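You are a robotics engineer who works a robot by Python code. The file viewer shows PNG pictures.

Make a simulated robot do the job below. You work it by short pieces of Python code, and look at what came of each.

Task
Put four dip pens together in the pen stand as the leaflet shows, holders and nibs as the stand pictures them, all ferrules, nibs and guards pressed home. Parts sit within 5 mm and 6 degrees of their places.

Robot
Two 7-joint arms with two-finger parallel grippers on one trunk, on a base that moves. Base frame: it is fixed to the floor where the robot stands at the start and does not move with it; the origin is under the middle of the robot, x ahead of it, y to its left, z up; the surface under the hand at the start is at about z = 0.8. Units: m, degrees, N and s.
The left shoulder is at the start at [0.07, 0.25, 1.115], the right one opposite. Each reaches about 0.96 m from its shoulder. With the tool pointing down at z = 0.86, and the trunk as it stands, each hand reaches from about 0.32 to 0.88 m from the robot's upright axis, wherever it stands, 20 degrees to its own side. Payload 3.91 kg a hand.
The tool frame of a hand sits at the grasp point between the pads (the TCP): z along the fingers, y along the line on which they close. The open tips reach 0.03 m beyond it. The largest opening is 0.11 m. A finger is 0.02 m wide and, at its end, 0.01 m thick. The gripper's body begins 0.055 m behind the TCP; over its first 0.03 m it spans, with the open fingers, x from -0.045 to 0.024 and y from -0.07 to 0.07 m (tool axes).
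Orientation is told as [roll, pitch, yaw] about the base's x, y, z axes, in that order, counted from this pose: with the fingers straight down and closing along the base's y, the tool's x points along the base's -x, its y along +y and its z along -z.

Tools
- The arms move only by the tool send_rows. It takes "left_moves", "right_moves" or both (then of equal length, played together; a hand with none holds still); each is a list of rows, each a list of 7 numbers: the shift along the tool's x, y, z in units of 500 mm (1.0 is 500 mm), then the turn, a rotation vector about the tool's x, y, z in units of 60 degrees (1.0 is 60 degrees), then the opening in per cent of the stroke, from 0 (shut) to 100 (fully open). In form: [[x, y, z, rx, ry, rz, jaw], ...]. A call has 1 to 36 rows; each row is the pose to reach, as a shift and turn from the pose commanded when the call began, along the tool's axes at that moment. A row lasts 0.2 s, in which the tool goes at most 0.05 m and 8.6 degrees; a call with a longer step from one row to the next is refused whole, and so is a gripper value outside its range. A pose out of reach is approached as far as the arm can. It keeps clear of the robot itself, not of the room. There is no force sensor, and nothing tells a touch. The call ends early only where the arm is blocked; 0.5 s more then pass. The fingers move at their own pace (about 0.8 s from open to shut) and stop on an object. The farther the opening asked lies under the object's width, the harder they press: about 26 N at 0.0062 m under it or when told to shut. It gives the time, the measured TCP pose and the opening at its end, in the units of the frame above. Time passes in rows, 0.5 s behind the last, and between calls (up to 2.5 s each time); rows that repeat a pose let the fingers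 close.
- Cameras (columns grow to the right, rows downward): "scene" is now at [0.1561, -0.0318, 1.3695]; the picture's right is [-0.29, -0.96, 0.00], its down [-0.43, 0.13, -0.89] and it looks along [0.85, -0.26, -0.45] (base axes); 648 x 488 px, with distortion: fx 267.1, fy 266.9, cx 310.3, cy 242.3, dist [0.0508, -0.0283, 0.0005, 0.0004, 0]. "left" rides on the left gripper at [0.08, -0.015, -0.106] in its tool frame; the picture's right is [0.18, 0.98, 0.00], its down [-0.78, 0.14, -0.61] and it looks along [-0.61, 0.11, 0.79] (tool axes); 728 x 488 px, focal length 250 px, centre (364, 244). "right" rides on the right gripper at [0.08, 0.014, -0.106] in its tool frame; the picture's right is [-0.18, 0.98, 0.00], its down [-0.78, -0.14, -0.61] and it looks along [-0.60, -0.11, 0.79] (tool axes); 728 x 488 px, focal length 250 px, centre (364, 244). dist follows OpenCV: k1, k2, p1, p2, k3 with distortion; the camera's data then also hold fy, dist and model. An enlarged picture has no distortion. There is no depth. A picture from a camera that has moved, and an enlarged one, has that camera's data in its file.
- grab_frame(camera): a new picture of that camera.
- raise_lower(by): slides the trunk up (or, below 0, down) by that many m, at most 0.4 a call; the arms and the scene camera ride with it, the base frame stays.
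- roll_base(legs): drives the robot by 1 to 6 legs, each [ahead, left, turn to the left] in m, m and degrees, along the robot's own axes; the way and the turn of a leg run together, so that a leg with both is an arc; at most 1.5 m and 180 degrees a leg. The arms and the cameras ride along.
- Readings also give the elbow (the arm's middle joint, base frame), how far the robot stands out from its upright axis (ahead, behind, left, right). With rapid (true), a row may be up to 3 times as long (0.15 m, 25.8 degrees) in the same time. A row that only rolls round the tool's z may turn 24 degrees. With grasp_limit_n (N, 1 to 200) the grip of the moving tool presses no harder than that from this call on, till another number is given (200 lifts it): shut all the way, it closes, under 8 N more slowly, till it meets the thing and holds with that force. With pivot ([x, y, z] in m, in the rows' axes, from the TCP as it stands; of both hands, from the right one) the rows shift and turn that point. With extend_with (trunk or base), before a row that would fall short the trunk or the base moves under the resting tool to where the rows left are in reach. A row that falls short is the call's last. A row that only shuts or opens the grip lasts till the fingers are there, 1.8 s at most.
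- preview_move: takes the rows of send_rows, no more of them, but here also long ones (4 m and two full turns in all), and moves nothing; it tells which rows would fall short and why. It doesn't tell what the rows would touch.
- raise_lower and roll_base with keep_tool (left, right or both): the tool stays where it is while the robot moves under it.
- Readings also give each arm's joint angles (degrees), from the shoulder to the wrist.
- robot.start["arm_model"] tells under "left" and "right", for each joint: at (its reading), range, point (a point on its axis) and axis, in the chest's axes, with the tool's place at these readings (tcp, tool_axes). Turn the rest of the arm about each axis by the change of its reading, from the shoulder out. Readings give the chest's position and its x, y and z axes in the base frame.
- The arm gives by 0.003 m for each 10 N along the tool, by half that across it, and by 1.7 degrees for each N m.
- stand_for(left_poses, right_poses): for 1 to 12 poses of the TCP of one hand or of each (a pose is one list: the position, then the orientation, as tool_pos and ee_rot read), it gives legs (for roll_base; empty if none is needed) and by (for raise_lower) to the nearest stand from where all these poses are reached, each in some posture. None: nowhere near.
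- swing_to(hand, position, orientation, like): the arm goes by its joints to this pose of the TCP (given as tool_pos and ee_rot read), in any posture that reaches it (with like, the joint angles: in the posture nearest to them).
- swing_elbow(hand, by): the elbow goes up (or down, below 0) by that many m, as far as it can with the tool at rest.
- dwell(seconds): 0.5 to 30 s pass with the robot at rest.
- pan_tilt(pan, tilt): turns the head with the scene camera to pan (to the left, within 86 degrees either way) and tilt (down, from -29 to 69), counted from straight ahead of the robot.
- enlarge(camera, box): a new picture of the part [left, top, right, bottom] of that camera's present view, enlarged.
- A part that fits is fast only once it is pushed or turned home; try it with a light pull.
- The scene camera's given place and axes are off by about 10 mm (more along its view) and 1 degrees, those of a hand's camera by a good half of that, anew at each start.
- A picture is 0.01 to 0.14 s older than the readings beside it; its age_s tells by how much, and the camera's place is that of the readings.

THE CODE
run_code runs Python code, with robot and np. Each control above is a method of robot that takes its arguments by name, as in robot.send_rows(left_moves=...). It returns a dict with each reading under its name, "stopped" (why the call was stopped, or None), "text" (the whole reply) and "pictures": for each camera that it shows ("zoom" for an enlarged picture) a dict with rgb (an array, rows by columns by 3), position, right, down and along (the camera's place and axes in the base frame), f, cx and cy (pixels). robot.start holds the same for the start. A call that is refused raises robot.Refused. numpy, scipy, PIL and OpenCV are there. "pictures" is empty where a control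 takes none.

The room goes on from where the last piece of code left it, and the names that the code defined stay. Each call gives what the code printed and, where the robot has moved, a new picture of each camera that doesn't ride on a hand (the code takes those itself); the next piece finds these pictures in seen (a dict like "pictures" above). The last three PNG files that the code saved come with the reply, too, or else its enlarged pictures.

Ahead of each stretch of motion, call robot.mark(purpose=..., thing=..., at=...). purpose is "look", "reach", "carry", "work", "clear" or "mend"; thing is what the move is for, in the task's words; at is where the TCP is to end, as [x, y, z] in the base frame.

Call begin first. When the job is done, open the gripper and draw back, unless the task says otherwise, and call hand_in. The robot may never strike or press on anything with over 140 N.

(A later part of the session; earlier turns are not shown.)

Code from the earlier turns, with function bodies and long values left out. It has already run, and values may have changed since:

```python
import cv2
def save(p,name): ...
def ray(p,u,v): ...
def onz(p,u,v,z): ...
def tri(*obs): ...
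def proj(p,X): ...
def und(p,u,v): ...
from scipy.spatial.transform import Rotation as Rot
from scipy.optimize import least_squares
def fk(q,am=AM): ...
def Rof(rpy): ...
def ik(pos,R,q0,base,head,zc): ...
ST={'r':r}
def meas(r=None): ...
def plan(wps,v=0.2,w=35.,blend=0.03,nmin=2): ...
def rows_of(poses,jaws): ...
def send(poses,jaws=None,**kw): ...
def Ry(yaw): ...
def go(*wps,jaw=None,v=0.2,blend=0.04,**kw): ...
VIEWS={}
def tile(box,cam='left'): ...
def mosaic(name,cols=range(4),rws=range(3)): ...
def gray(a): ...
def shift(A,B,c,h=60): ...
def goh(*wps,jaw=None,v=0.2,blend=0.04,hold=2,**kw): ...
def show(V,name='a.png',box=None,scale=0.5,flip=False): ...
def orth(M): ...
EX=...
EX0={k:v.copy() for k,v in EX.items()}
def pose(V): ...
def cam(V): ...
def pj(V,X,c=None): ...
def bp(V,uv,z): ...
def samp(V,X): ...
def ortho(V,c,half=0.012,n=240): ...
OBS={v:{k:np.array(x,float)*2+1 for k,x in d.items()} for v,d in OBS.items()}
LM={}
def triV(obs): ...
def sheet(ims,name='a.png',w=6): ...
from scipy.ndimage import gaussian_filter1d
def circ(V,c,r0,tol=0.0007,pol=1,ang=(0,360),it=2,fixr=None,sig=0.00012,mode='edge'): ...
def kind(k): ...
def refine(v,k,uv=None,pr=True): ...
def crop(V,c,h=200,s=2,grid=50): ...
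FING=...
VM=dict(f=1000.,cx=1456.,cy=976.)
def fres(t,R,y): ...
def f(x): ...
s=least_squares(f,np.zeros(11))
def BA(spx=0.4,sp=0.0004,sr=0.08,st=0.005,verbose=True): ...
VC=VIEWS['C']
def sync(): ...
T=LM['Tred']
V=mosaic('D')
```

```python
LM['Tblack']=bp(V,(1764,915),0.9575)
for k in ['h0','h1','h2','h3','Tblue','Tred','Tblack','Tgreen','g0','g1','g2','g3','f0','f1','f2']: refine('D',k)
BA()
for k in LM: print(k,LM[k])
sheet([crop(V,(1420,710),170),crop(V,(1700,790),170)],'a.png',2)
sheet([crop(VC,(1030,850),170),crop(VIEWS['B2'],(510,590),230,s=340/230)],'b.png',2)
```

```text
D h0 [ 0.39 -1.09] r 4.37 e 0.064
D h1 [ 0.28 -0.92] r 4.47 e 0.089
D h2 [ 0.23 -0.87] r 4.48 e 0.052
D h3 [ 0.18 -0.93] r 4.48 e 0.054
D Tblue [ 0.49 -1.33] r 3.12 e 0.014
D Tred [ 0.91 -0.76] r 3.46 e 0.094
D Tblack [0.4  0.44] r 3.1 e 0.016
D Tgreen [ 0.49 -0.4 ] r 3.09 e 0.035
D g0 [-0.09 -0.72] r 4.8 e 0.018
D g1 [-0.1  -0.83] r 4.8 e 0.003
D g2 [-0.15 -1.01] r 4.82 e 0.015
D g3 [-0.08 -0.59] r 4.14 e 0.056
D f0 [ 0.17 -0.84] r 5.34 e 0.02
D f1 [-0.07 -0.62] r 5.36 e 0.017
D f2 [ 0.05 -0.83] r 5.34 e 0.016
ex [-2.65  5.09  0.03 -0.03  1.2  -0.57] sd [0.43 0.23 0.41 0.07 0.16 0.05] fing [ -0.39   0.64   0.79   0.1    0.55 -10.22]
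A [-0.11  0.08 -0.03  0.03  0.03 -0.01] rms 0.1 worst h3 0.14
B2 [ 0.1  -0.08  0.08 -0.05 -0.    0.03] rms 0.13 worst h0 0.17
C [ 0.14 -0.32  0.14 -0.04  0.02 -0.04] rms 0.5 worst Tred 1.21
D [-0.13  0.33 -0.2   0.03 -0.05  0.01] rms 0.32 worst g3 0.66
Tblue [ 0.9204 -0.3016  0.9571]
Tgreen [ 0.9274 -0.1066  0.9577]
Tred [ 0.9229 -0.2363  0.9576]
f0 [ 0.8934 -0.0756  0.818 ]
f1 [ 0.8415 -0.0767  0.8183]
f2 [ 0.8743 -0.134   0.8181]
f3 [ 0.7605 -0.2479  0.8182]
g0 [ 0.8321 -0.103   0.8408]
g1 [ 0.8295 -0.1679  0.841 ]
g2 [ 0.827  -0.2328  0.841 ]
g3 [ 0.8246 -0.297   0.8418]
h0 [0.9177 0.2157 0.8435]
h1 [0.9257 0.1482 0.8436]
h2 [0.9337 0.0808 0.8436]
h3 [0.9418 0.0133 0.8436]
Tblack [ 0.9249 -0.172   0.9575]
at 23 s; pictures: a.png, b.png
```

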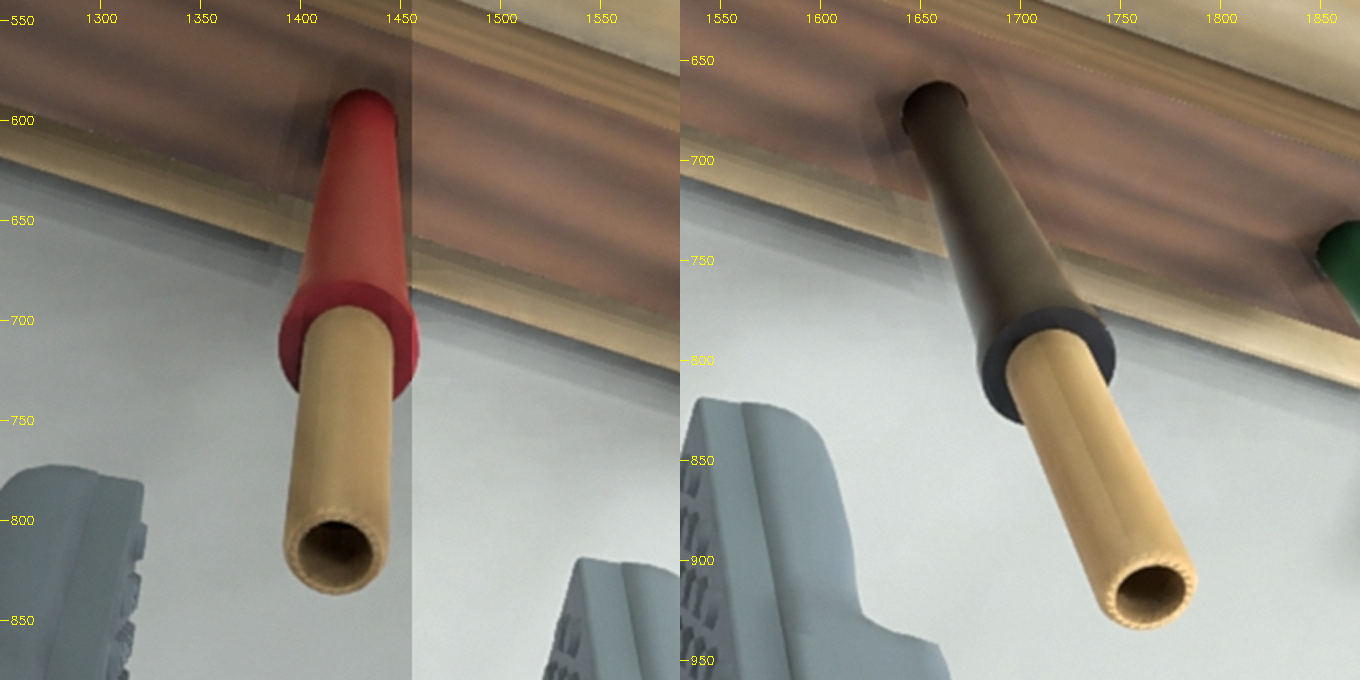

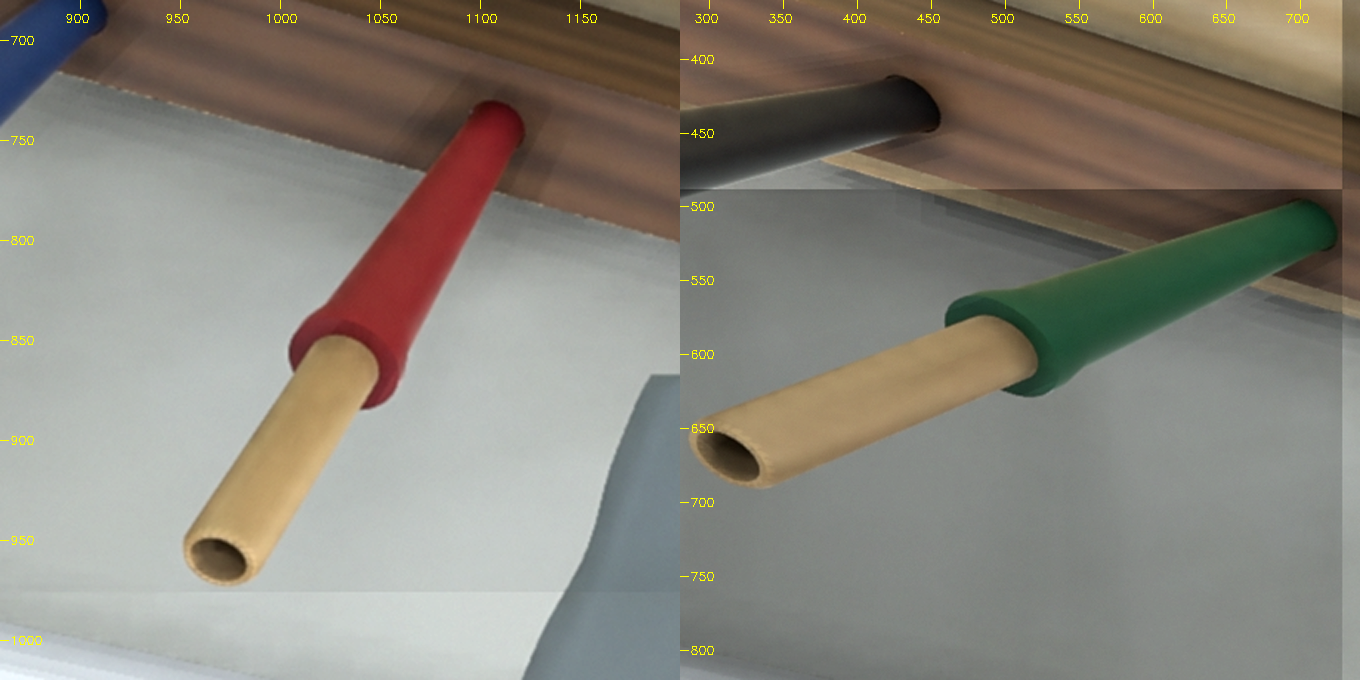

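```python
def coarse(V,c,r0,rng=0.002,pol=1,ang=(0,360),mode='edge'):
    res=5e-5;half=r0+rng+0.0015;n=int(2*half/res)//2*2+1;s=(np.arange(n)-n//2)*res
    X=np.stack(np.broadcast_arrays(c[0]+s[:,None],c[1]+s[None,:],c[2]),-1)
    I=np.log(np.clip(samp(V,X).mean(-1),0,255)+20).astype(np.float32)
    m=int((r0+0.0012)/res);t=np.arange(-m,m+1)*res;rr=np.hypot(t[:,None],t[None,:])-r0;sg=0.00018
    th=(np.degrees(np.arctan2(t[None,:],t[:,None]))-ang[0])%360
    K=pol*rr*np.exp(-rr**2/2/sg**2) if mode=='edge' else pol*(1-rr**2/(2*sg)**2)*np.exp(-rr**2/2/(2*sg)**2)
    K=K*(th<=ang[1]-ang[0]);w=np.abs(K);K=K-w*K.sum()/w.sum()
    S=cv2.matchTemplate(I,(K/np.abs(K).sum()).astype(np.float32),cv2.TM_CCORR)
    i,j=np.unravel_index(S.argmax(),S.shape)
    return np.array([c[0]+(i-S.shape[0]//2)*res,c[1]+(j-S.shape[1]//2)*res,c[2]])
def kind(k):
    return {'h':(0.00447,'edge'),'r':(0.00447,'edge'),'T':(0.0031,'edge'),'g':(0.00481,'edge'),'f':(0.00535,'ridge')}[k[0]]
def refine(v,k,uv=None,pr=True,rng=0.002):
    V=VIEWS[v];c=LM[k] if uv is None else bp(V,uv,LM[k][2]);r0,mode=kind(k)
    c=coarse(V,c,r0,rng=rng,mode=mode)
    c,r,e=circ(V,c,r0,tol=0.0003,mode=mode,it=2)
    OBS.setdefault(v,{})[k]=pj(V,c)
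    if pr: print(v,k,((c-LM[k])*1000).round(2)[:2],'r',round(r*1000,2),'e',round(e,3))
    return c,r
for v in ('C','D'):
    for k in list(OBS[v]): refine(v,k,pr=k in('Tred','g3'))
BA()
for k in LM: print(k,LM[k])
print('shoulder',triV([(V,(1424.5,711.5)),(VC,(1034,861))]),'hole',triV([(V,(1431.5,600)),(VC,(1108,743))]))
print('tray corner',triV([(VC,(1866,222)),(VIEWS['A'],(921,613))]))
```

```text
C Tred [-0.34 -0.05] r 3.08 e 0.021
C g3 [-0.12 -0.16] r 4.87 e 0.021
D Tred [-0.31 -0.12] r 3.1 e 0.016
D g3 [-0.07 -0.69] r 4.82 e 0.016
ex [-2.59  5.08  0.07 -0.04  1.17 -0.57] sd [0.43 0.23 0.41 0.08 0.16 0.05] fing [ -0.39   0.64   0.79   0.11   0.55 -10.22]
A [-0.11  0.06 -0.07  0.03  0.04 -0.01] rms 0.09 worst h3 0.13
B2 [ 0.12 -0.08  0.07 -0.05 -0.01  0.03] rms 0.12 worst g0 0.18
C [ 0.04 -0.32  0.32 -0.05  0.02 -0.06] rms 0.1 worst f1 0.25
D [-0.05  0.35 -0.32  0.05 -0.06  0.03] rms 0.11 worst f0 0.18
Tblue [ 0.92   -0.3013  0.9578]
Tgreen [ 0.9275 -0.1066  0.9577]
Tred [ 0.9225 -0.2364  0.9577]
f0 [ 0.8935 -0.0756  0.818 ]
f1 [ 0.8416 -0.0767  0.8182]
f2 [ 0.8744 -0.1339  0.8181]
f3 [ 0.7605 -0.2479  0.8182]
g0 [ 0.8321 -0.103   0.8407]
g1 [ 0.8296 -0.1679  0.8408]
g2 [ 0.8271 -0.2328  0.8408]
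g3 [ 0.8247 -0.2978  0.8407]
h0 [0.9178 0.2156 0.8436]
h1 [0.9257 0.1482 0.8437]
h2 [0.9338 0.0808 0.8436]
h3 [0.9419 0.0134 0.8436]
Tblack [ 0.9249 -0.172   0.9575]
shoulder [ 0.9223 -0.2363  0.9126] hole [ 0.9214 -0.2366  0.8385]
tray corner [ 0.7283 -0.0562  0.804 ]
at 23 s; pictures: none, as the robot has not moved
```

```python
def sync(g=0.5):
    p,R=meas();ST['cp']=p
    ST['cR']=Rot.from_rotvec(g*Rot.from_matrix(R@ST['cR'].T).as_rotvec()).as_matrix()@ST['cR']
def grasp(*wps,v=0.1,jaw=0,pre=None,**kw):
    P=plan(list(wps),v=v);j=ST['jaw'] if pre is None else pre
    return send(P+[P[-1]]*2,[j]*(len(P)+1)+[jaw],**kw)
sync(0.7)
r=grasp(((0.9224,-0.2366,0.950),Ry(5)))
V=mosaic('E');show(V)
```

```text
t 24.6 n 6 stop None pos [ 0.9224 -0.2348  0.9492] rot [-0.3, 0.2, 4.9] err mm [ 0.   1.8 -0.8] open 0.008 elbow [0.6833, 0.0457, 1.2152] q [74.1, 65.5, -84.5, 64.8, -91.8, 78.7, -122.0] chest z 1.2627
at 25 s; pictures: scene, a.png
```

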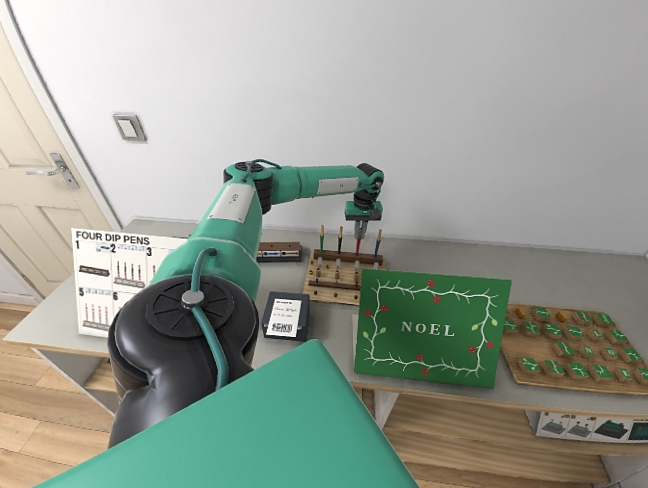

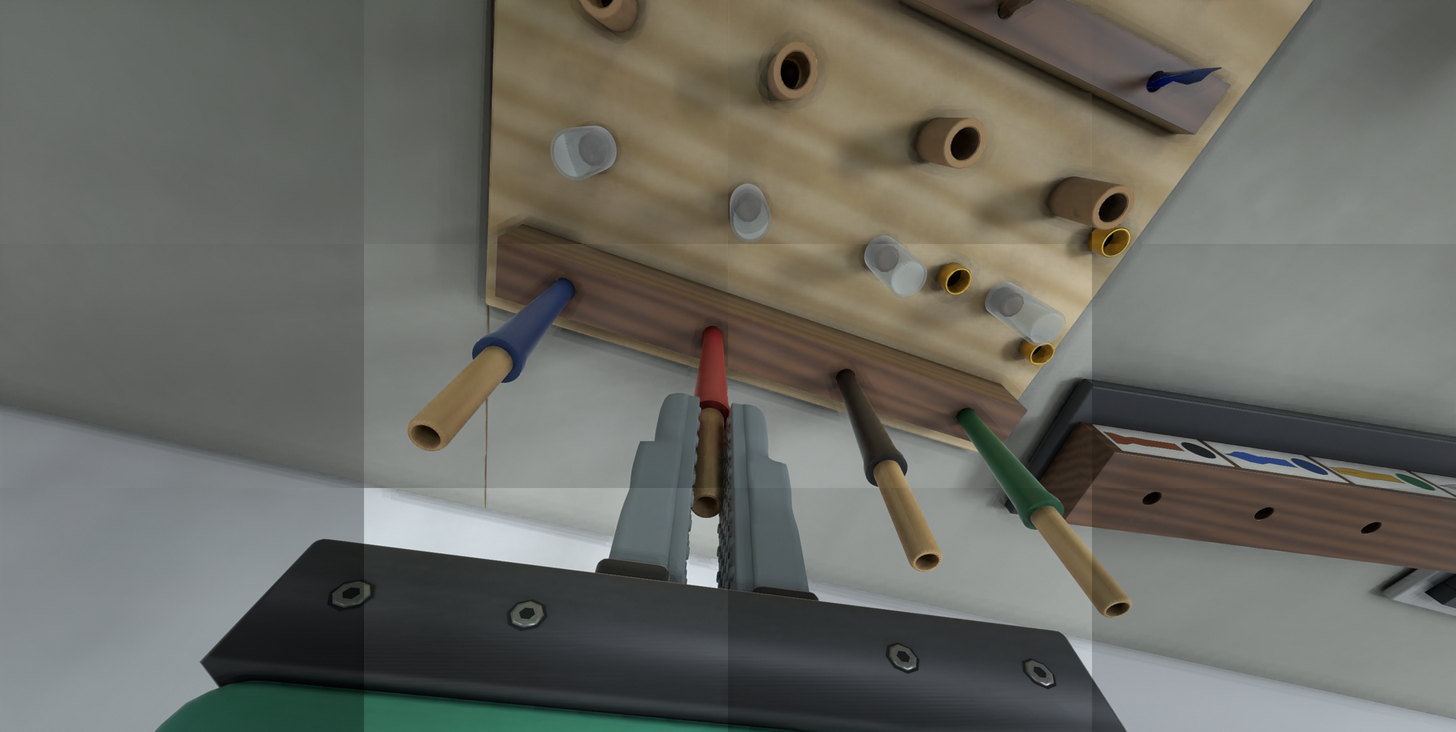

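```python
def locate(v,ks,pr=True,sp=0.0005,sr=0.1,rng=0.002):
    V=VIEWS[v];V.pop('p',None);V.pop('R',None);OBS[v]={}
    for k in ks: refine(v,k,pr=False,rng=rng)
    X=np.array([LM[k] for k in ks]);U=np.array([OBS[v][k] for k in ks])
    def un(x): return V['tp']+x[:3]*1e-3,Rot.from_rotvec(np.radians(x[3:])).as_matrix()@V['tR']
    def f(x):
        p,R=un(x);return np.r_[x[:3]*1e-3/sp,x[3:]/sr,(pj(V,X,(p+R@EX['t'],R@EX['R']))-U).ravel()/0.3]
    s=least_squares(f,np.zeros(6),loss='soft_l1',f_scale=2.)
    V['p'],V['R']=un(s.x)
    if pr: print(v,'dpose',s.x.round(2),'res px',dict(zip(ks,np.linalg.norm(s.fun[6:].reshape(-1,2)*0.3,axis=1).round(2).tolist())))
    return V
locate('E',['h1','h2','h3','Tblue','Tblack','Tgreen','g0','g1','g2','f2'])
def tool(V,X):
    p,R=pose(V);return (np.asarray(X)-p)@R
c,rr,e=circ(V,coarse(V,LM['Tred'],0.0031,rng=0.003),0.0031,tol=0.0003);print(c,rr,e,tool(V,c)*1000)
print(V['p'],tool(V,[0.9214,-0.2366,0.8385])*1000)
sheet([crop(V,(1420,800),170),crop(V,(1420,950),170)],'a.png',2)
```

```text
E dpose [-1.12 -0.29  0.64  0.08 -0.02  0.01] res px {'h1': 0.12, 'h2': 0.13, 'h3': 0.22, 'Tblue': 0.39, 'Tblack': 3.5, 'Tgreen': 1.08, 'g0': 0.17, 'g1': 0.18, 'g2': 0.23, 'f2': 0.2}
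[ 0.9228 -0.235   0.9577] 0.0033900525573403195 0.05470677523975058 [-1.5355 -0.0306 -7.882 ]
[ 0.9213 -0.2351  0.9498] [ -0.319   -1.086  111.3396]
at 25 s; pictures: a.png
```

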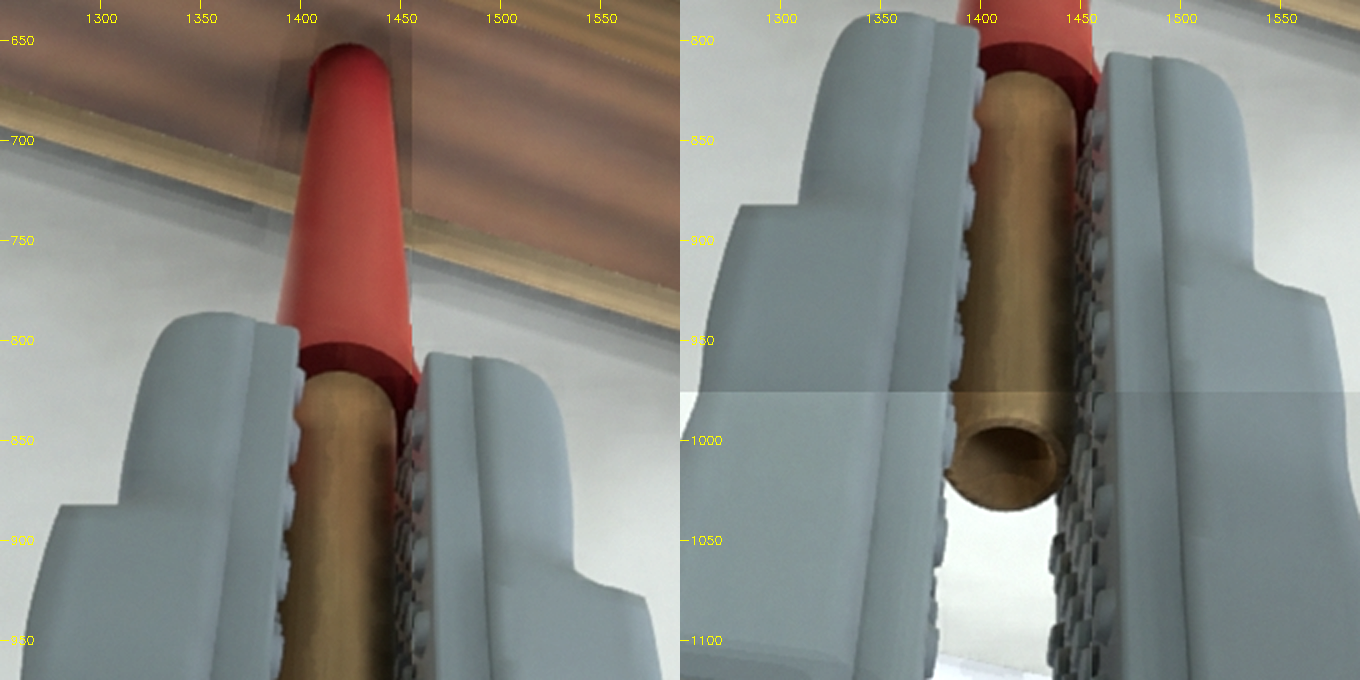

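```python
print('guard top',triV([(VC,(1339,668)),(VIEWS['D'],(1750,495))]))
for k in ('Tblack','Tgreen'): OBS['E'].pop(k)
VE=VIEWS['E']
h=LM['h0']
robot.mark(purpose='carry',thing='red holder to the red hole of the pen stand',at=[h[0],h[1],0.955])
p=ST['cp'].copy()
P=plan([(p+[0,-0.0005,0.045],Ry(5)),((0.90,-0.225,1.022),Ry(5)),((0.882,-0.19,1.025),Ry(5)),((0.882,-0.06,1.025),Ry(5)),((h[0],h[1]-0.01,1.02),Ry(5)),((h[0],h[1],1.006),Ry(5))],v=0.15,blend=0.016)
r=send(P+[P[-1]]*3)
V=mosaic('F');show(V)
```

```text
guard top [ 0.875  -0.1689  0.8434]
t 30.1 n 27 stop None pos [0.9189 0.2164 1.0077] rot [0.1, 0.2, 4.8] err mm [1.13 0.76 1.7 ] open 0.008 elbow [0.5627, 0.2787, 1.2848] q [75.5, 105.0, -93.1, 65.6, -79.3, 76.1, -162.0] chest z 1.2655
at 30 s; pictures: scene, a.png
```

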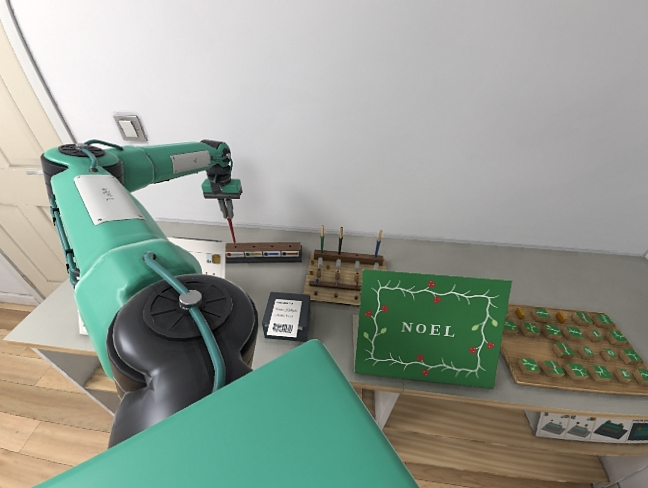

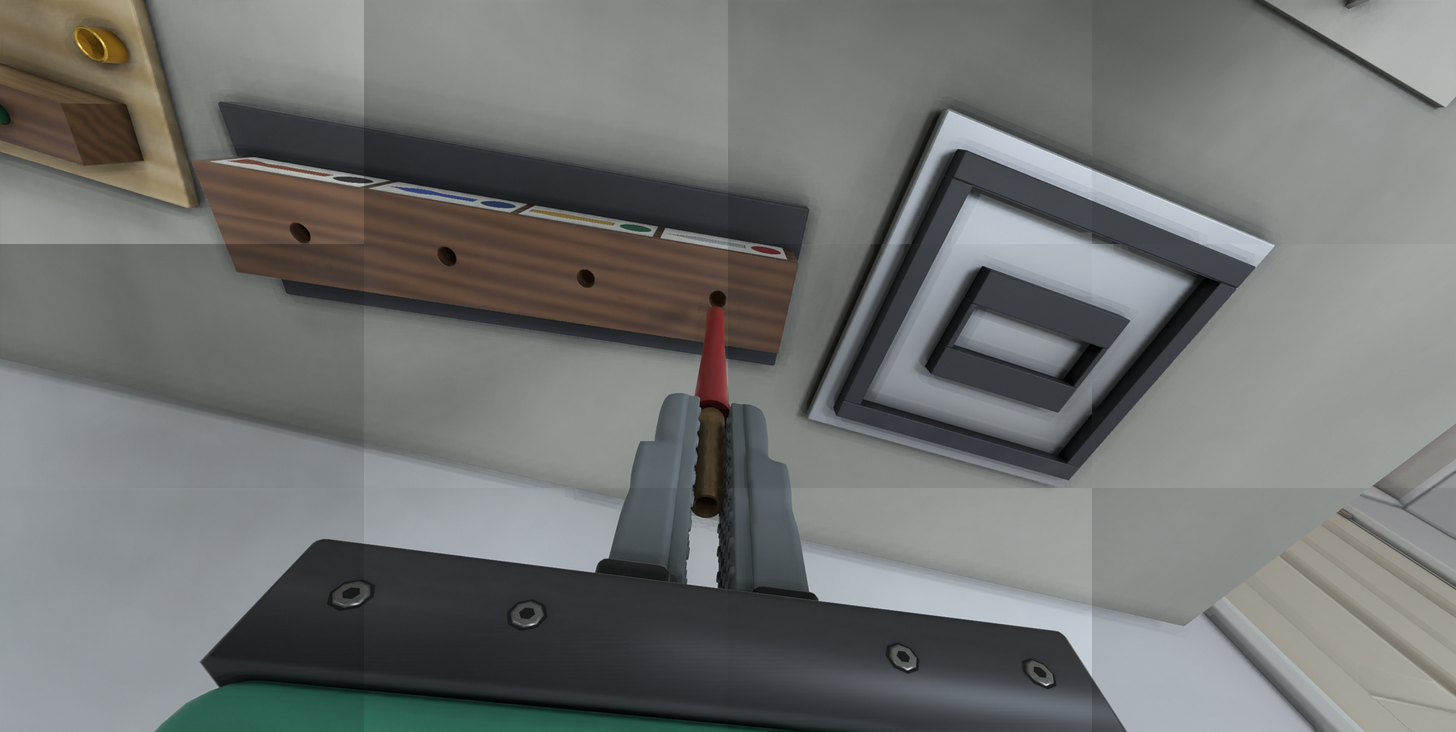

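```python
def zoom(name,uv4,w=120):
    "6x tile centred on mosaic coords uv4"
    h=int(round(w*488/728/2))*2;u,v=np.array(uv4)/4
    l=int(np.clip(round(u-w/2),0,728-w));t=int(np.clip(round(v-h/2),0,488-h))
    p=tile([l,t,l+w,t+h]);V=dict(p);V['tp'],V['tR']=meas();V['open']=ST['r']['left_opening']
    if name in VIEWS and 'p' in VIEWS[name]: V['p'],V['R']=VIEWS[name]['p'],VIEWS[name]['R']
    return V
def szoom(X,w=54):
    "scene zoom near a world point"
    p=robot.grab_frame(camera='scene')['pictures']['scene'];u,v=proj(p,X)+SOFF
    h=w*488/648
    return tile([round(u-w/2),round(v-h/2),round(u+w/2),round(v+h/2)],'scene')
SOFF=np.zeros(2)
locate('F',['h0','h1','h2','h3','f0'])
Zt=zoom('F',(1430,660));save(Zt,'a.png');print(Zt['f'],Zt['cx'],Zt['cy'])
Sz=szoom(LM['h0']+[0,-0.01,0.02],80);save(Sz,'b.png');print(proj(Sz,LM['h0']),proj(Sz,LM['h1']),Sz['f'])
```

```text
F dpose [-0.15 -1.72 -1.09  0.09 -0.01  0.12] res px {'h0': 0.04, 'h1': 0.19, 'h2': 0.11, 'h3': 0.21, 'f0': 0.12}
1516.6 400.4 723.3
[309.2054 277.3395] [455.3317 276.0507] 2172.2
at 30 s; pictures: a.png, b.png
```

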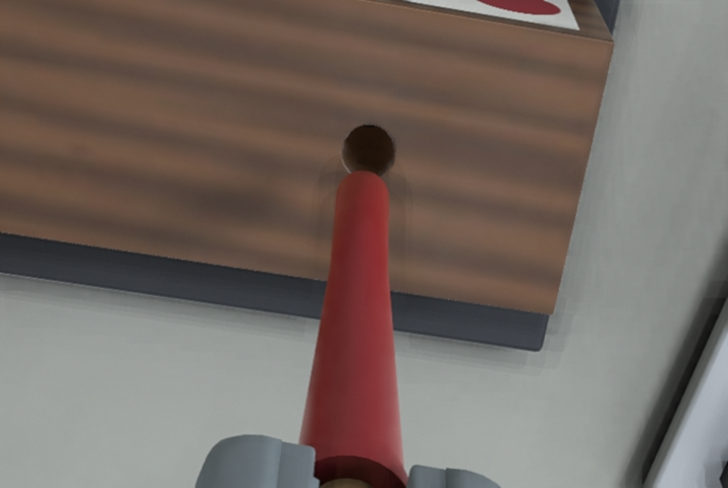

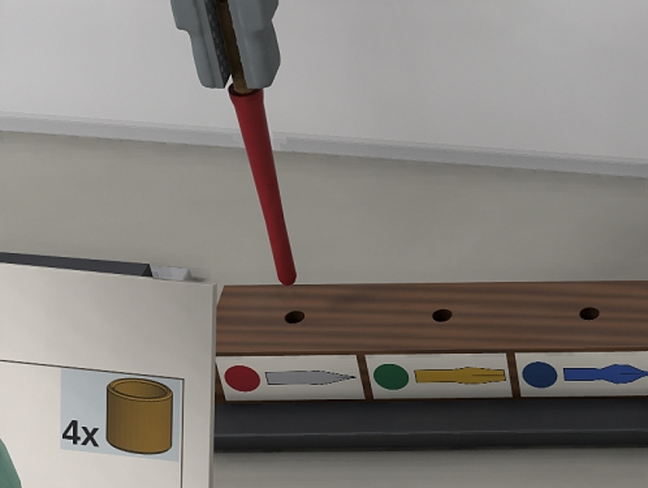

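```python
def world(V,x):
    p,R=pose(V);return p+np.asarray(x)@R.T
def arc(V,c,r0,tol=0.0012,ang=(95,285),fixr=None,it=3,sig=0.0001):
    "outline fit by colour gradient magnitude"
    c=np.array(c,float);th=np.radians(np.arange(ang[0],ang[1],3.));step=2e-5
    for k in range(it):
        rr=np.arange(r0-tol-0.0005,r0+tol+0.0005,step)
        X=np.stack(np.broadcast_arrays(c[0]+np.cos(th)[:,None]*rr,c[1]+np.sin(th)[:,None]*rr,c[2]),-1)
        I=gaussian_filter1d(samp(V,X),1.0,axis=0,mode='nearest')
        G=np.linalg.norm(gaussian_filter1d(I,sig/step,axis=1,order=1,mode='nearest'),axis=2)
        j=np.argmax(np.where(np.abs(rr-r0)<=tol,G,-1),1)
        P=np.c_[np.cos(th),np.sin(th)]*rr[j][:,None]*1000
        def f(x): return np.r_[(np.linalg.norm(P-x[:2],axis=1)-x[2]),0 if fixr is None else 5*(x[2]-fixr*1000)]
        s=least_squares(f,[0,0,r0*1000],loss='cauchy',f_scale=0.08)
        c[:2]+=s.x[:2]/1000;r0=s.x[2]/1000;tol=max(tol*0.6,0.0003)
    return c,r0,np.median(np.abs(s.fun[:-1]))
def draw(V,circles,c=None,half=0.012,n=400):
    c=circles[0][0] if c is None else c
    a=np.ascontiguousarray(np.clip(ortho(V,c,half,n)*1.4,0,255).astype(np.uint8))
    for cc,r in circles:
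        th=np.radians(np.arange(0,360,10));X=np.c_[cc[0]+r*np.cos(th),cc[1]+r*np.sin(th),np.full(len(th),cc[2])]
        Y=bp(V,pj(V,X),c[2])
        for y in Y: cv2.circle(a,(int(round((c[1]-y[1]+half)/(2*half)*n-0.5)),int(round((c[0]-y[0]+half)/(2*half)*n-0.5))),1,(0,255,255),-1)
    return a
zt=world(Zt,[0,0,0.141])[2]
c0=bp(Zt,(362,196),zt);c,rr,e=arc(Zt,c0,0.004);print(c,rr,e,tool(Zt,c)*1000,'tail-hole',(c-LM['h0'])*1000)
ch,rh,e=circ(Zt,LM['h0'],0.00447,tol=0.0004);print((ch-LM['h0'])*1000,rh)
zs=world(Zt,[0,0,0.0372])[2]
VF=VIEWS['F'];cs,rs,e=arc(VF,world(VF,[-0.001,0,0.0372]),0.0045,ang=(120,250),fixr=0.0045);print('shoulder',tool(VF,cs)*1000,rs,e)
ct,rt,e=circ(VF,world(VF,[-0.0015,0,-0.0079]),0.0034,tol=0.0005);print('top',tool(VF,ct)*1000,rt,e)
sheet([draw(Zt,[(c,rr),(ch,rh)]),draw(VF,[(cs,rs)]),draw(VF,[(ct,rt)])],'a.png',3)
# scene check
d=proj(Sz,LM['h0'])-np.array([294,317]);print(d,proj(Sz,LM['h1'])-np.array([442,315]),'tail pred',proj(Sz,c)-d)
```

```text
[0.9188 0.2151 0.8656] 0.004250769387109862 0.012798128278547427 [ -0.5332  -0.0419 140.9981] tail-hole [ 1.0228 -0.5242 22.0051]
[ 0.0084 -0.0029  0.    ] 0.004517382338932958
shoulder [-1.3519  0.0457 37.199 ] 0.004501834047484512 0.017370917460339363
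top [-1.4974  0.0081 -7.9   ] 0.0034598553671263085 0.05339110929690433
[ 15.2054 -39.6605] [ 13.3317 -38.9493] tail pred [287.3311 279.0367]
at 30 s; pictures: a.png
```

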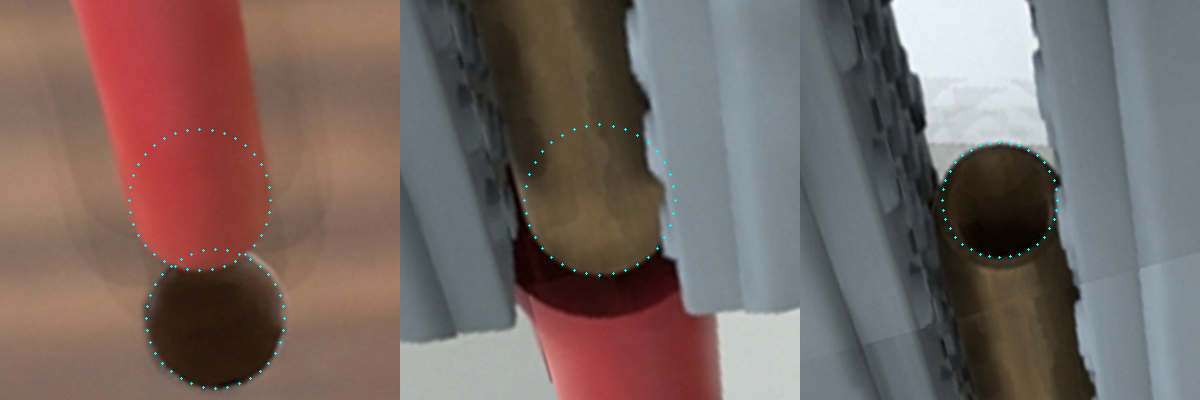

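```python
def target(V,a,X,axis=None,gain=1.0):
    "commanded pose that puts tool point a on world X (and tool-frame axis straight down)"
    p,R=pose(V);dR=np.eye(3)
    if axis is not None:
        d=R@(np.asarray(axis)/np.linalg.norm(axis));dR=Rot.from_rotvec(gain*np.cross(d,[0,0,-1.])).as_matrix()
    pd=np.asarray(X)-dR@R@np.asarray(a)
    return ST['cp']+(pd-p),dR@ST['cR']
tail=tool(Zt,c);top=tool(VF,ct)
r=goh(target(Zt,tail,LM['h0']+[0,0,0.005],tail-top),v=0.05,hold=3)
def look(name,ks,cols=range(4),rws=range(2),pr=True):
    mosaic(name,cols,rws);return locate(name,ks,pr=pr)
V=look('G',['h1','h2','h3','f0'])
Zt=zoom('G',(1430,660));save(Zt,'a.png')
c,rr,e=arc(Zt,world(Zt,tail),0.00425,tol=0.0005);print(rr,e,tool(Zt,c)*1000,'tail-hole',(c-LM['h0'])*1000)
Sz=szoom(LM['h0']+[0,-0.01,0.0],54);save(Sz,'b.png')
```

```text
t 31.4 n 6 stop None pos [0.9167 0.2161 0.9895] rot [-0.4, -0.4, 4.8] err mm [ 1.36 -0.38  0.51] open 0.008 elbow [0.561, 0.2791, 1.285] q [75.1, 105.0, -95.8, 65.9, -77.5, 72.8, -162.3] chest z 1.2655
G dpose [-0.88 -0.29 -0.22  0.03  0.01  0.09] res px {'h1': 0.16, 'h2': 0.07, 'h3': 0.16, 'f0': 0.07}
0.004255000548865056 0.019130727481369902 [ -0.5089  -0.0543 140.998 ] tail-hole [-0.3995 -0.6669  4.6871]
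at 31 s; pictures: scene, a.png, b.png
```

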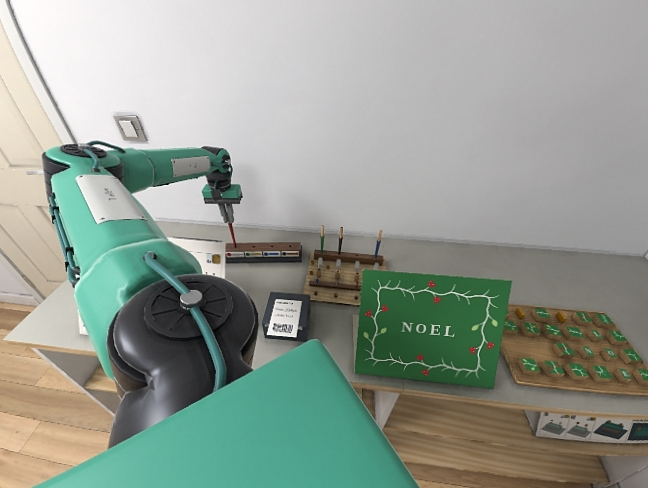

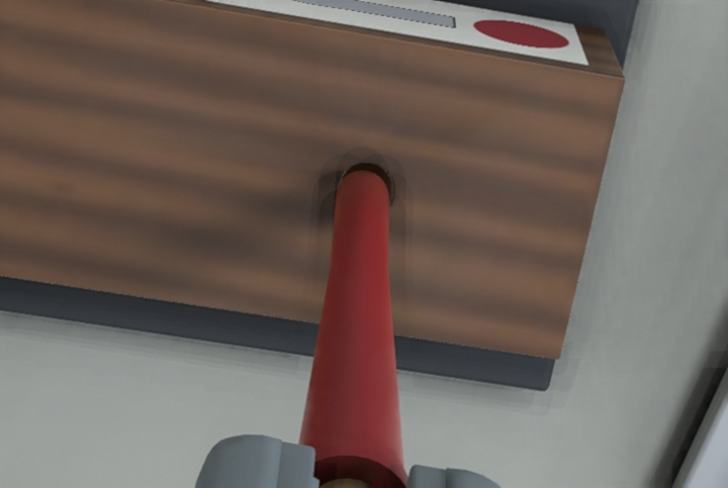

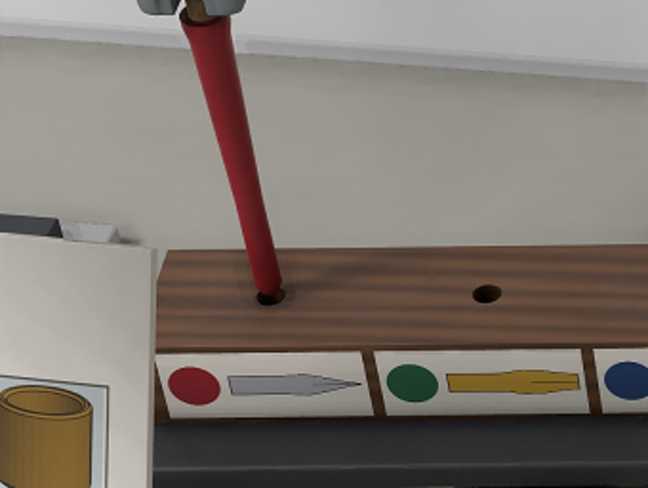

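```python
a1=target(Zt,tail,LM['h0']+[0,0,0.002]);a2=target(Zt,tail,LM['h0']+[0,0,-0.027])
P=plan([a1,a2],v=0.025,blend=0.002);r=send(P+[P[-1]])
V=look('H',['h1','h2','h3','f0']);print('tail',(world(V,tail)-LM['h0'])*1000)
ct,rt,e=circ(mosaic('H2',[1,2],[1,2]),world(VIEWS['H2'],top),0.0034,tol=0.0005);print('top',tool(VIEWS['H2'],ct)*1000,rt,e)
Zt=zoom('H',(1430,720));save(Zt,'a.png')
```

```text
t 33.6 n 10 stop None pos [0.9158 0.2166 0.958 ] rot [-0.4, -0.4, 4.8] err mm [ 0.08 -0.53  0.7 ] open 0.008 elbow [0.5674, 0.2741, 1.2782] q [78.2, 103.5, -103.3, 64.5, -75.8, 68.4, -163.2] chest z 1.2661
code18:10: RuntimeWarning: invalid value encountered in divide
  P=np.c_[np.cos(th),np.sin(th)]*rr[j][:,None]*1000;w=np.sqrt(np.clip(w/np.median(w),0.01,1.3))
Traceback (most recent call last):
  File "code29", line 11, in look
    mosaic(name,cols,rws);return locate(name,ks,pr=pr)
                                 ~~~~~~^^^^^^^^^^^^^^^
  File "code25", line 3, in locate
    for k in ks: refine(v,k,pr=False,rng=rng)
                 ~~~~~~^^^^^^^^^^^^^^^^^^^^^^
  File "code23", line 17, in refine
    c,r,e=circ(V,c,r0,tol=0.0003,mode=mode,it=2)
          ~~~~^^^^^^^^^^^^^^^^^^^^^^^^^^^^^^^^^^
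  File "code18", line 12, in circ
    s=least_squares(f,[0,0,r0*1000],loss='cauchy',f_scale=0.08)
ValueError: Residuals are not finite in the initial point.
at 34 s; pictures: scene, 151_zoom.png, 152_zoom.png, 153_zoom.png
```

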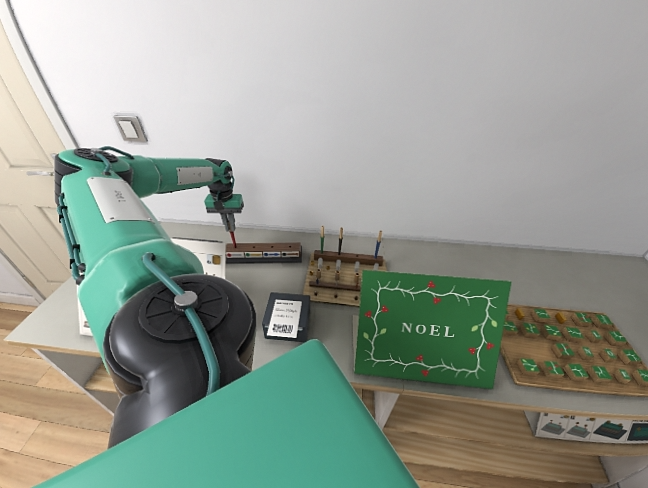

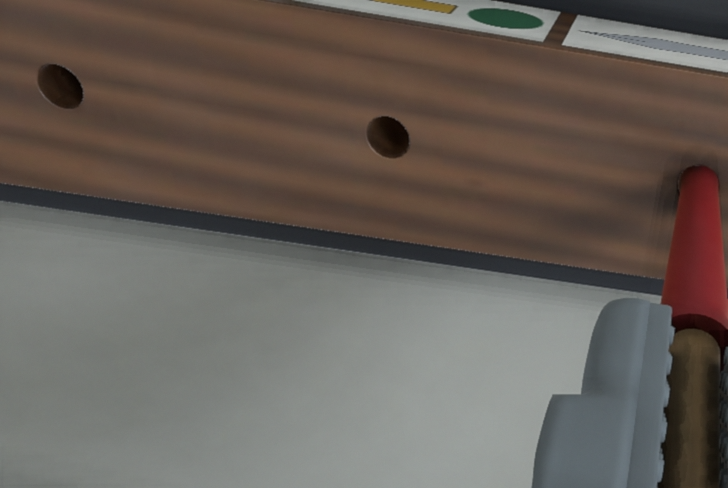

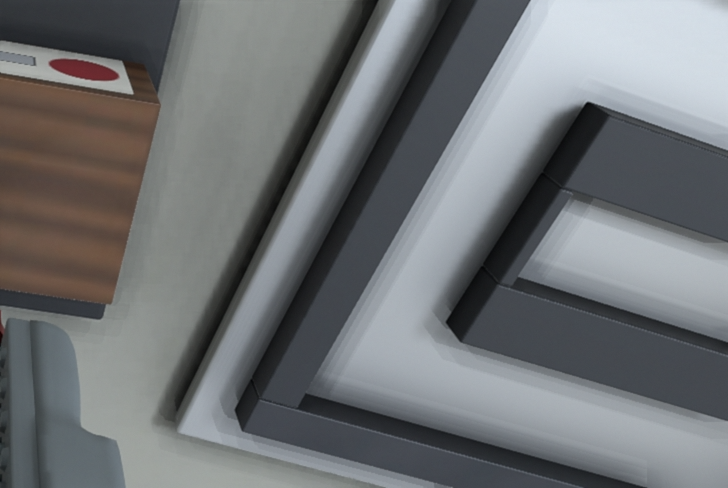

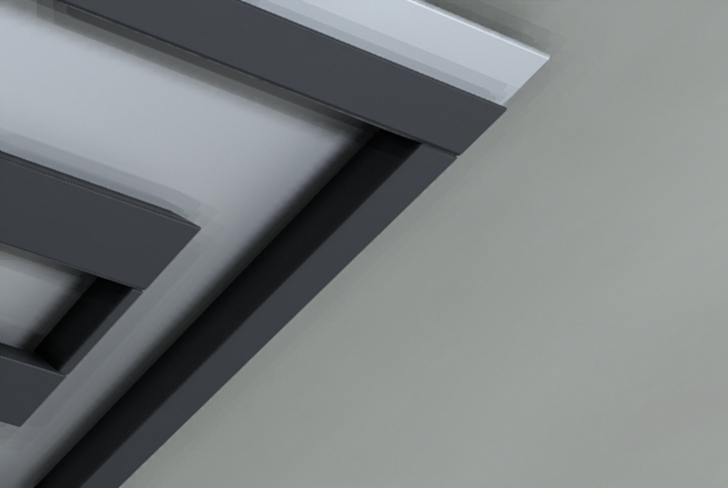

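```python
def inview(V,X,m=45):
    u,v=pj(V,X);return m<u<V['rgb'].shape[1]-m and m<v<V['rgb'].shape[0]-m and V['rgb'][int(v),int(u)].sum()>0
V=locate('H',['h1','h2','h3']);print('tail',(world(V,tail)-LM['h0'])*1000)
r=goh((ST['cp']+[0,0,-0.0065],ST['cR']),v=0.02,hold=1)
mosaic('I');V=locate('I',['h1','h2','h3']);print('tail',(world(V,tail)-LM['h0'])*1000)
ct,rt,e=circ(V,world(V,top),0.0034,tol=0.0008);print('top',tool(V,ct)*1000,rt,e)
show(V)
```

```text
H dpose [-0.61  0.1  -0.77  0.05  0.05  0.1 ] res px {'h1': 0.13, 'h2': 0.03, 'h3': 0.09}
tail [ -1.0904   0.2763 -27.3655]
t 34.2 n 3 stop None pos [0.9151 0.2168 0.9539] rot [-0.4, -0.4, 5.0] err mm [-0.62 -0.33  3.1 ] open 0.008 elbow [0.568, 0.2722, 1.2782] q [78.0, 103.2, -104.0, 64.2, -75.3, 67.7, -163.3] chest z 1.2688
I dpose [-0.08 -0.14 -0.2   0.05  0.01 -0.02] res px {'h1': 0.04, 'h2': 0.08, 'h3': 0.06}
tail [ -1.1744   0.2539 -30.894 ]
top [-1.388  -0.0018 -7.9007] 0.0034934030600254976 0.0496121126348372
at 34 s; pictures: scene, a.png
```

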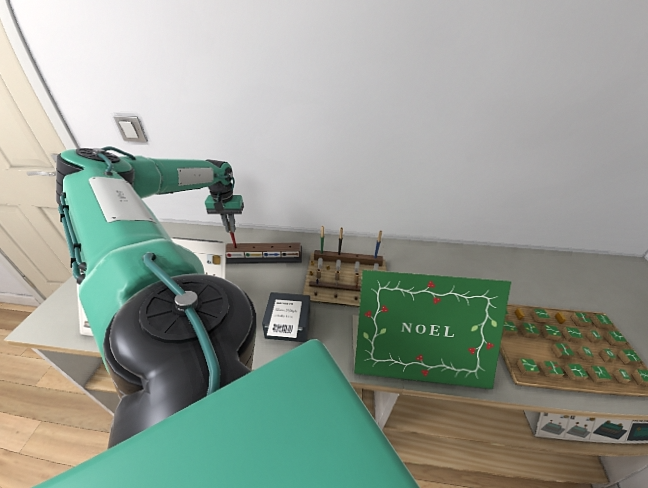

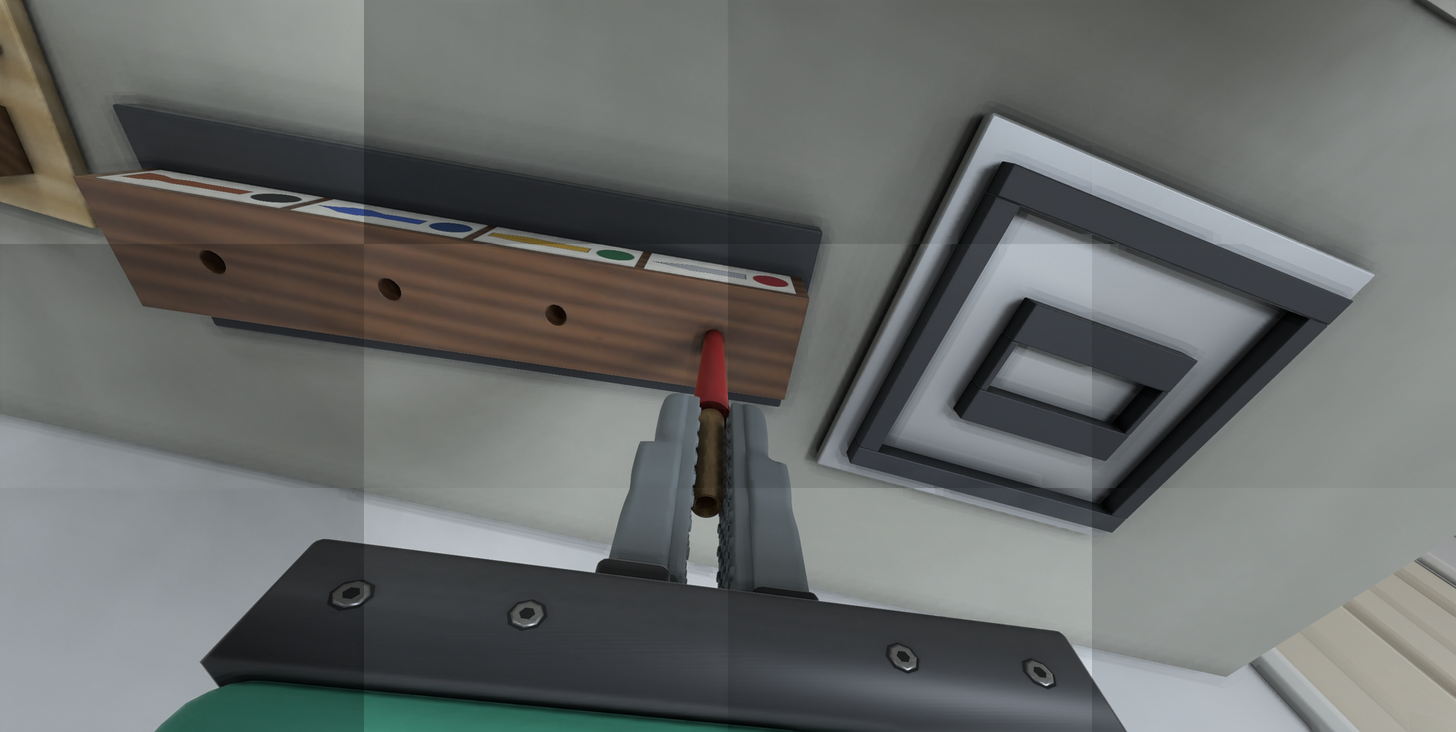

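```python
TRAYLM=['g0','g1','g2','g3','f0','f1','f2']
def release(thing,jaw=24,up=0.0):
    p=ST['cp']+[0,0,up]
    robot.mark(purpose='clear',thing=thing,at=[float(x) for x in p])
    return send([(p,ST['cR'])],[jaw])
def visible(V,ks): return [k for k in ks if inview(V,LM[k]) and not hidden(V,LM[k])]
def hidden(V,X):
    "behind a finger or the gripper's body"
    uv=pj(VM,tool(V,X),(EX['t'],EX['R']));o=V['open']/2
    if uv[1]>1080+(uv[0]-640)*0.124-40: return True
    for s in (-1,1):
        pts=np.array([[x,s*(o+y),z] for x in (-0.011,0.011) for y,z in [(-0.001,0.032),(0.012,0.032),(0.017,0.0),(0.02,-0.055),(-0.001,-0.055)]])
        hull=cv2.convexHull(pj(VM,pts,(EX['t'],EX['R'])).astype(np.float32))
        if cv2.pointPolygonTest(hull,(float(uv[0]),float(uv[1])),True)>-22: return True
    return False
def look(name,ks,cols=range(4),rws=range(2),pr=True,rng=0.003):
    V=mosaic(name,cols,rws);return locate(name,visible(V,ks),pr=pr,rng=rng)
release('red holder',up=0.002)
T=LM['Tgreen'];robot.mark(purpose='reach',thing='green holder',at=[T[0],T[1],0.95])
p=ST['cp'].copy()
r=goh((p+[0,0,0.06],Ry(5)),((T[0],T[1]+0.02,1.012),Ry(5)),((T[0],T[1],0.998),Ry(5)),v=0.2,blend=0.02)
V=look('J',TRAYLM+['h1','h2','h3','Tgreen','Tblack','Tblue']);show(V)
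print(V['p']-T,ST['cp']-T)
```

```text
t 35.0 n 1 stop None pos [0.9161 0.2176 0.9544] rot [-0.4, -0.4, 5.0] err mm [0.38 0.47 1.6 ] open 0.0262 elbow [0.5689, 0.2712, 1.2771] q [78.0, 103.1, -103.7, 64.1, -75.4, 68.0, -163.3] chest z 1.2686
t 38.3 n 15 stop None pos [ 0.9286 -0.1083  0.9994] rot [-0.3, 0.1, 5.1] err mm [ 1.15 -1.72  1.4 ] open 0.0262 elbow [0.6603, 0.144, 1.245] q [72.5, 80.5, -80.5, 72.9, -90.3, 81.6, -128.9] chest z 1.2674
J dpose [-0.36  0.52 -0.89  0.2  -0.05 -0.15] res px {'g0': 0.42, 'f0': 0.72, 'f1': 0.6, 'f2': 0.56, 'h1': 0.42, 'h2': 0.42, 'h3': 0.28, 'Tgreen': 0.77, 'Tblack': 2.42}
[ 0.0008 -0.0012  0.0408] [ 0.     -0.      0.0403]
at 38 s; pictures: scene, a.png
```

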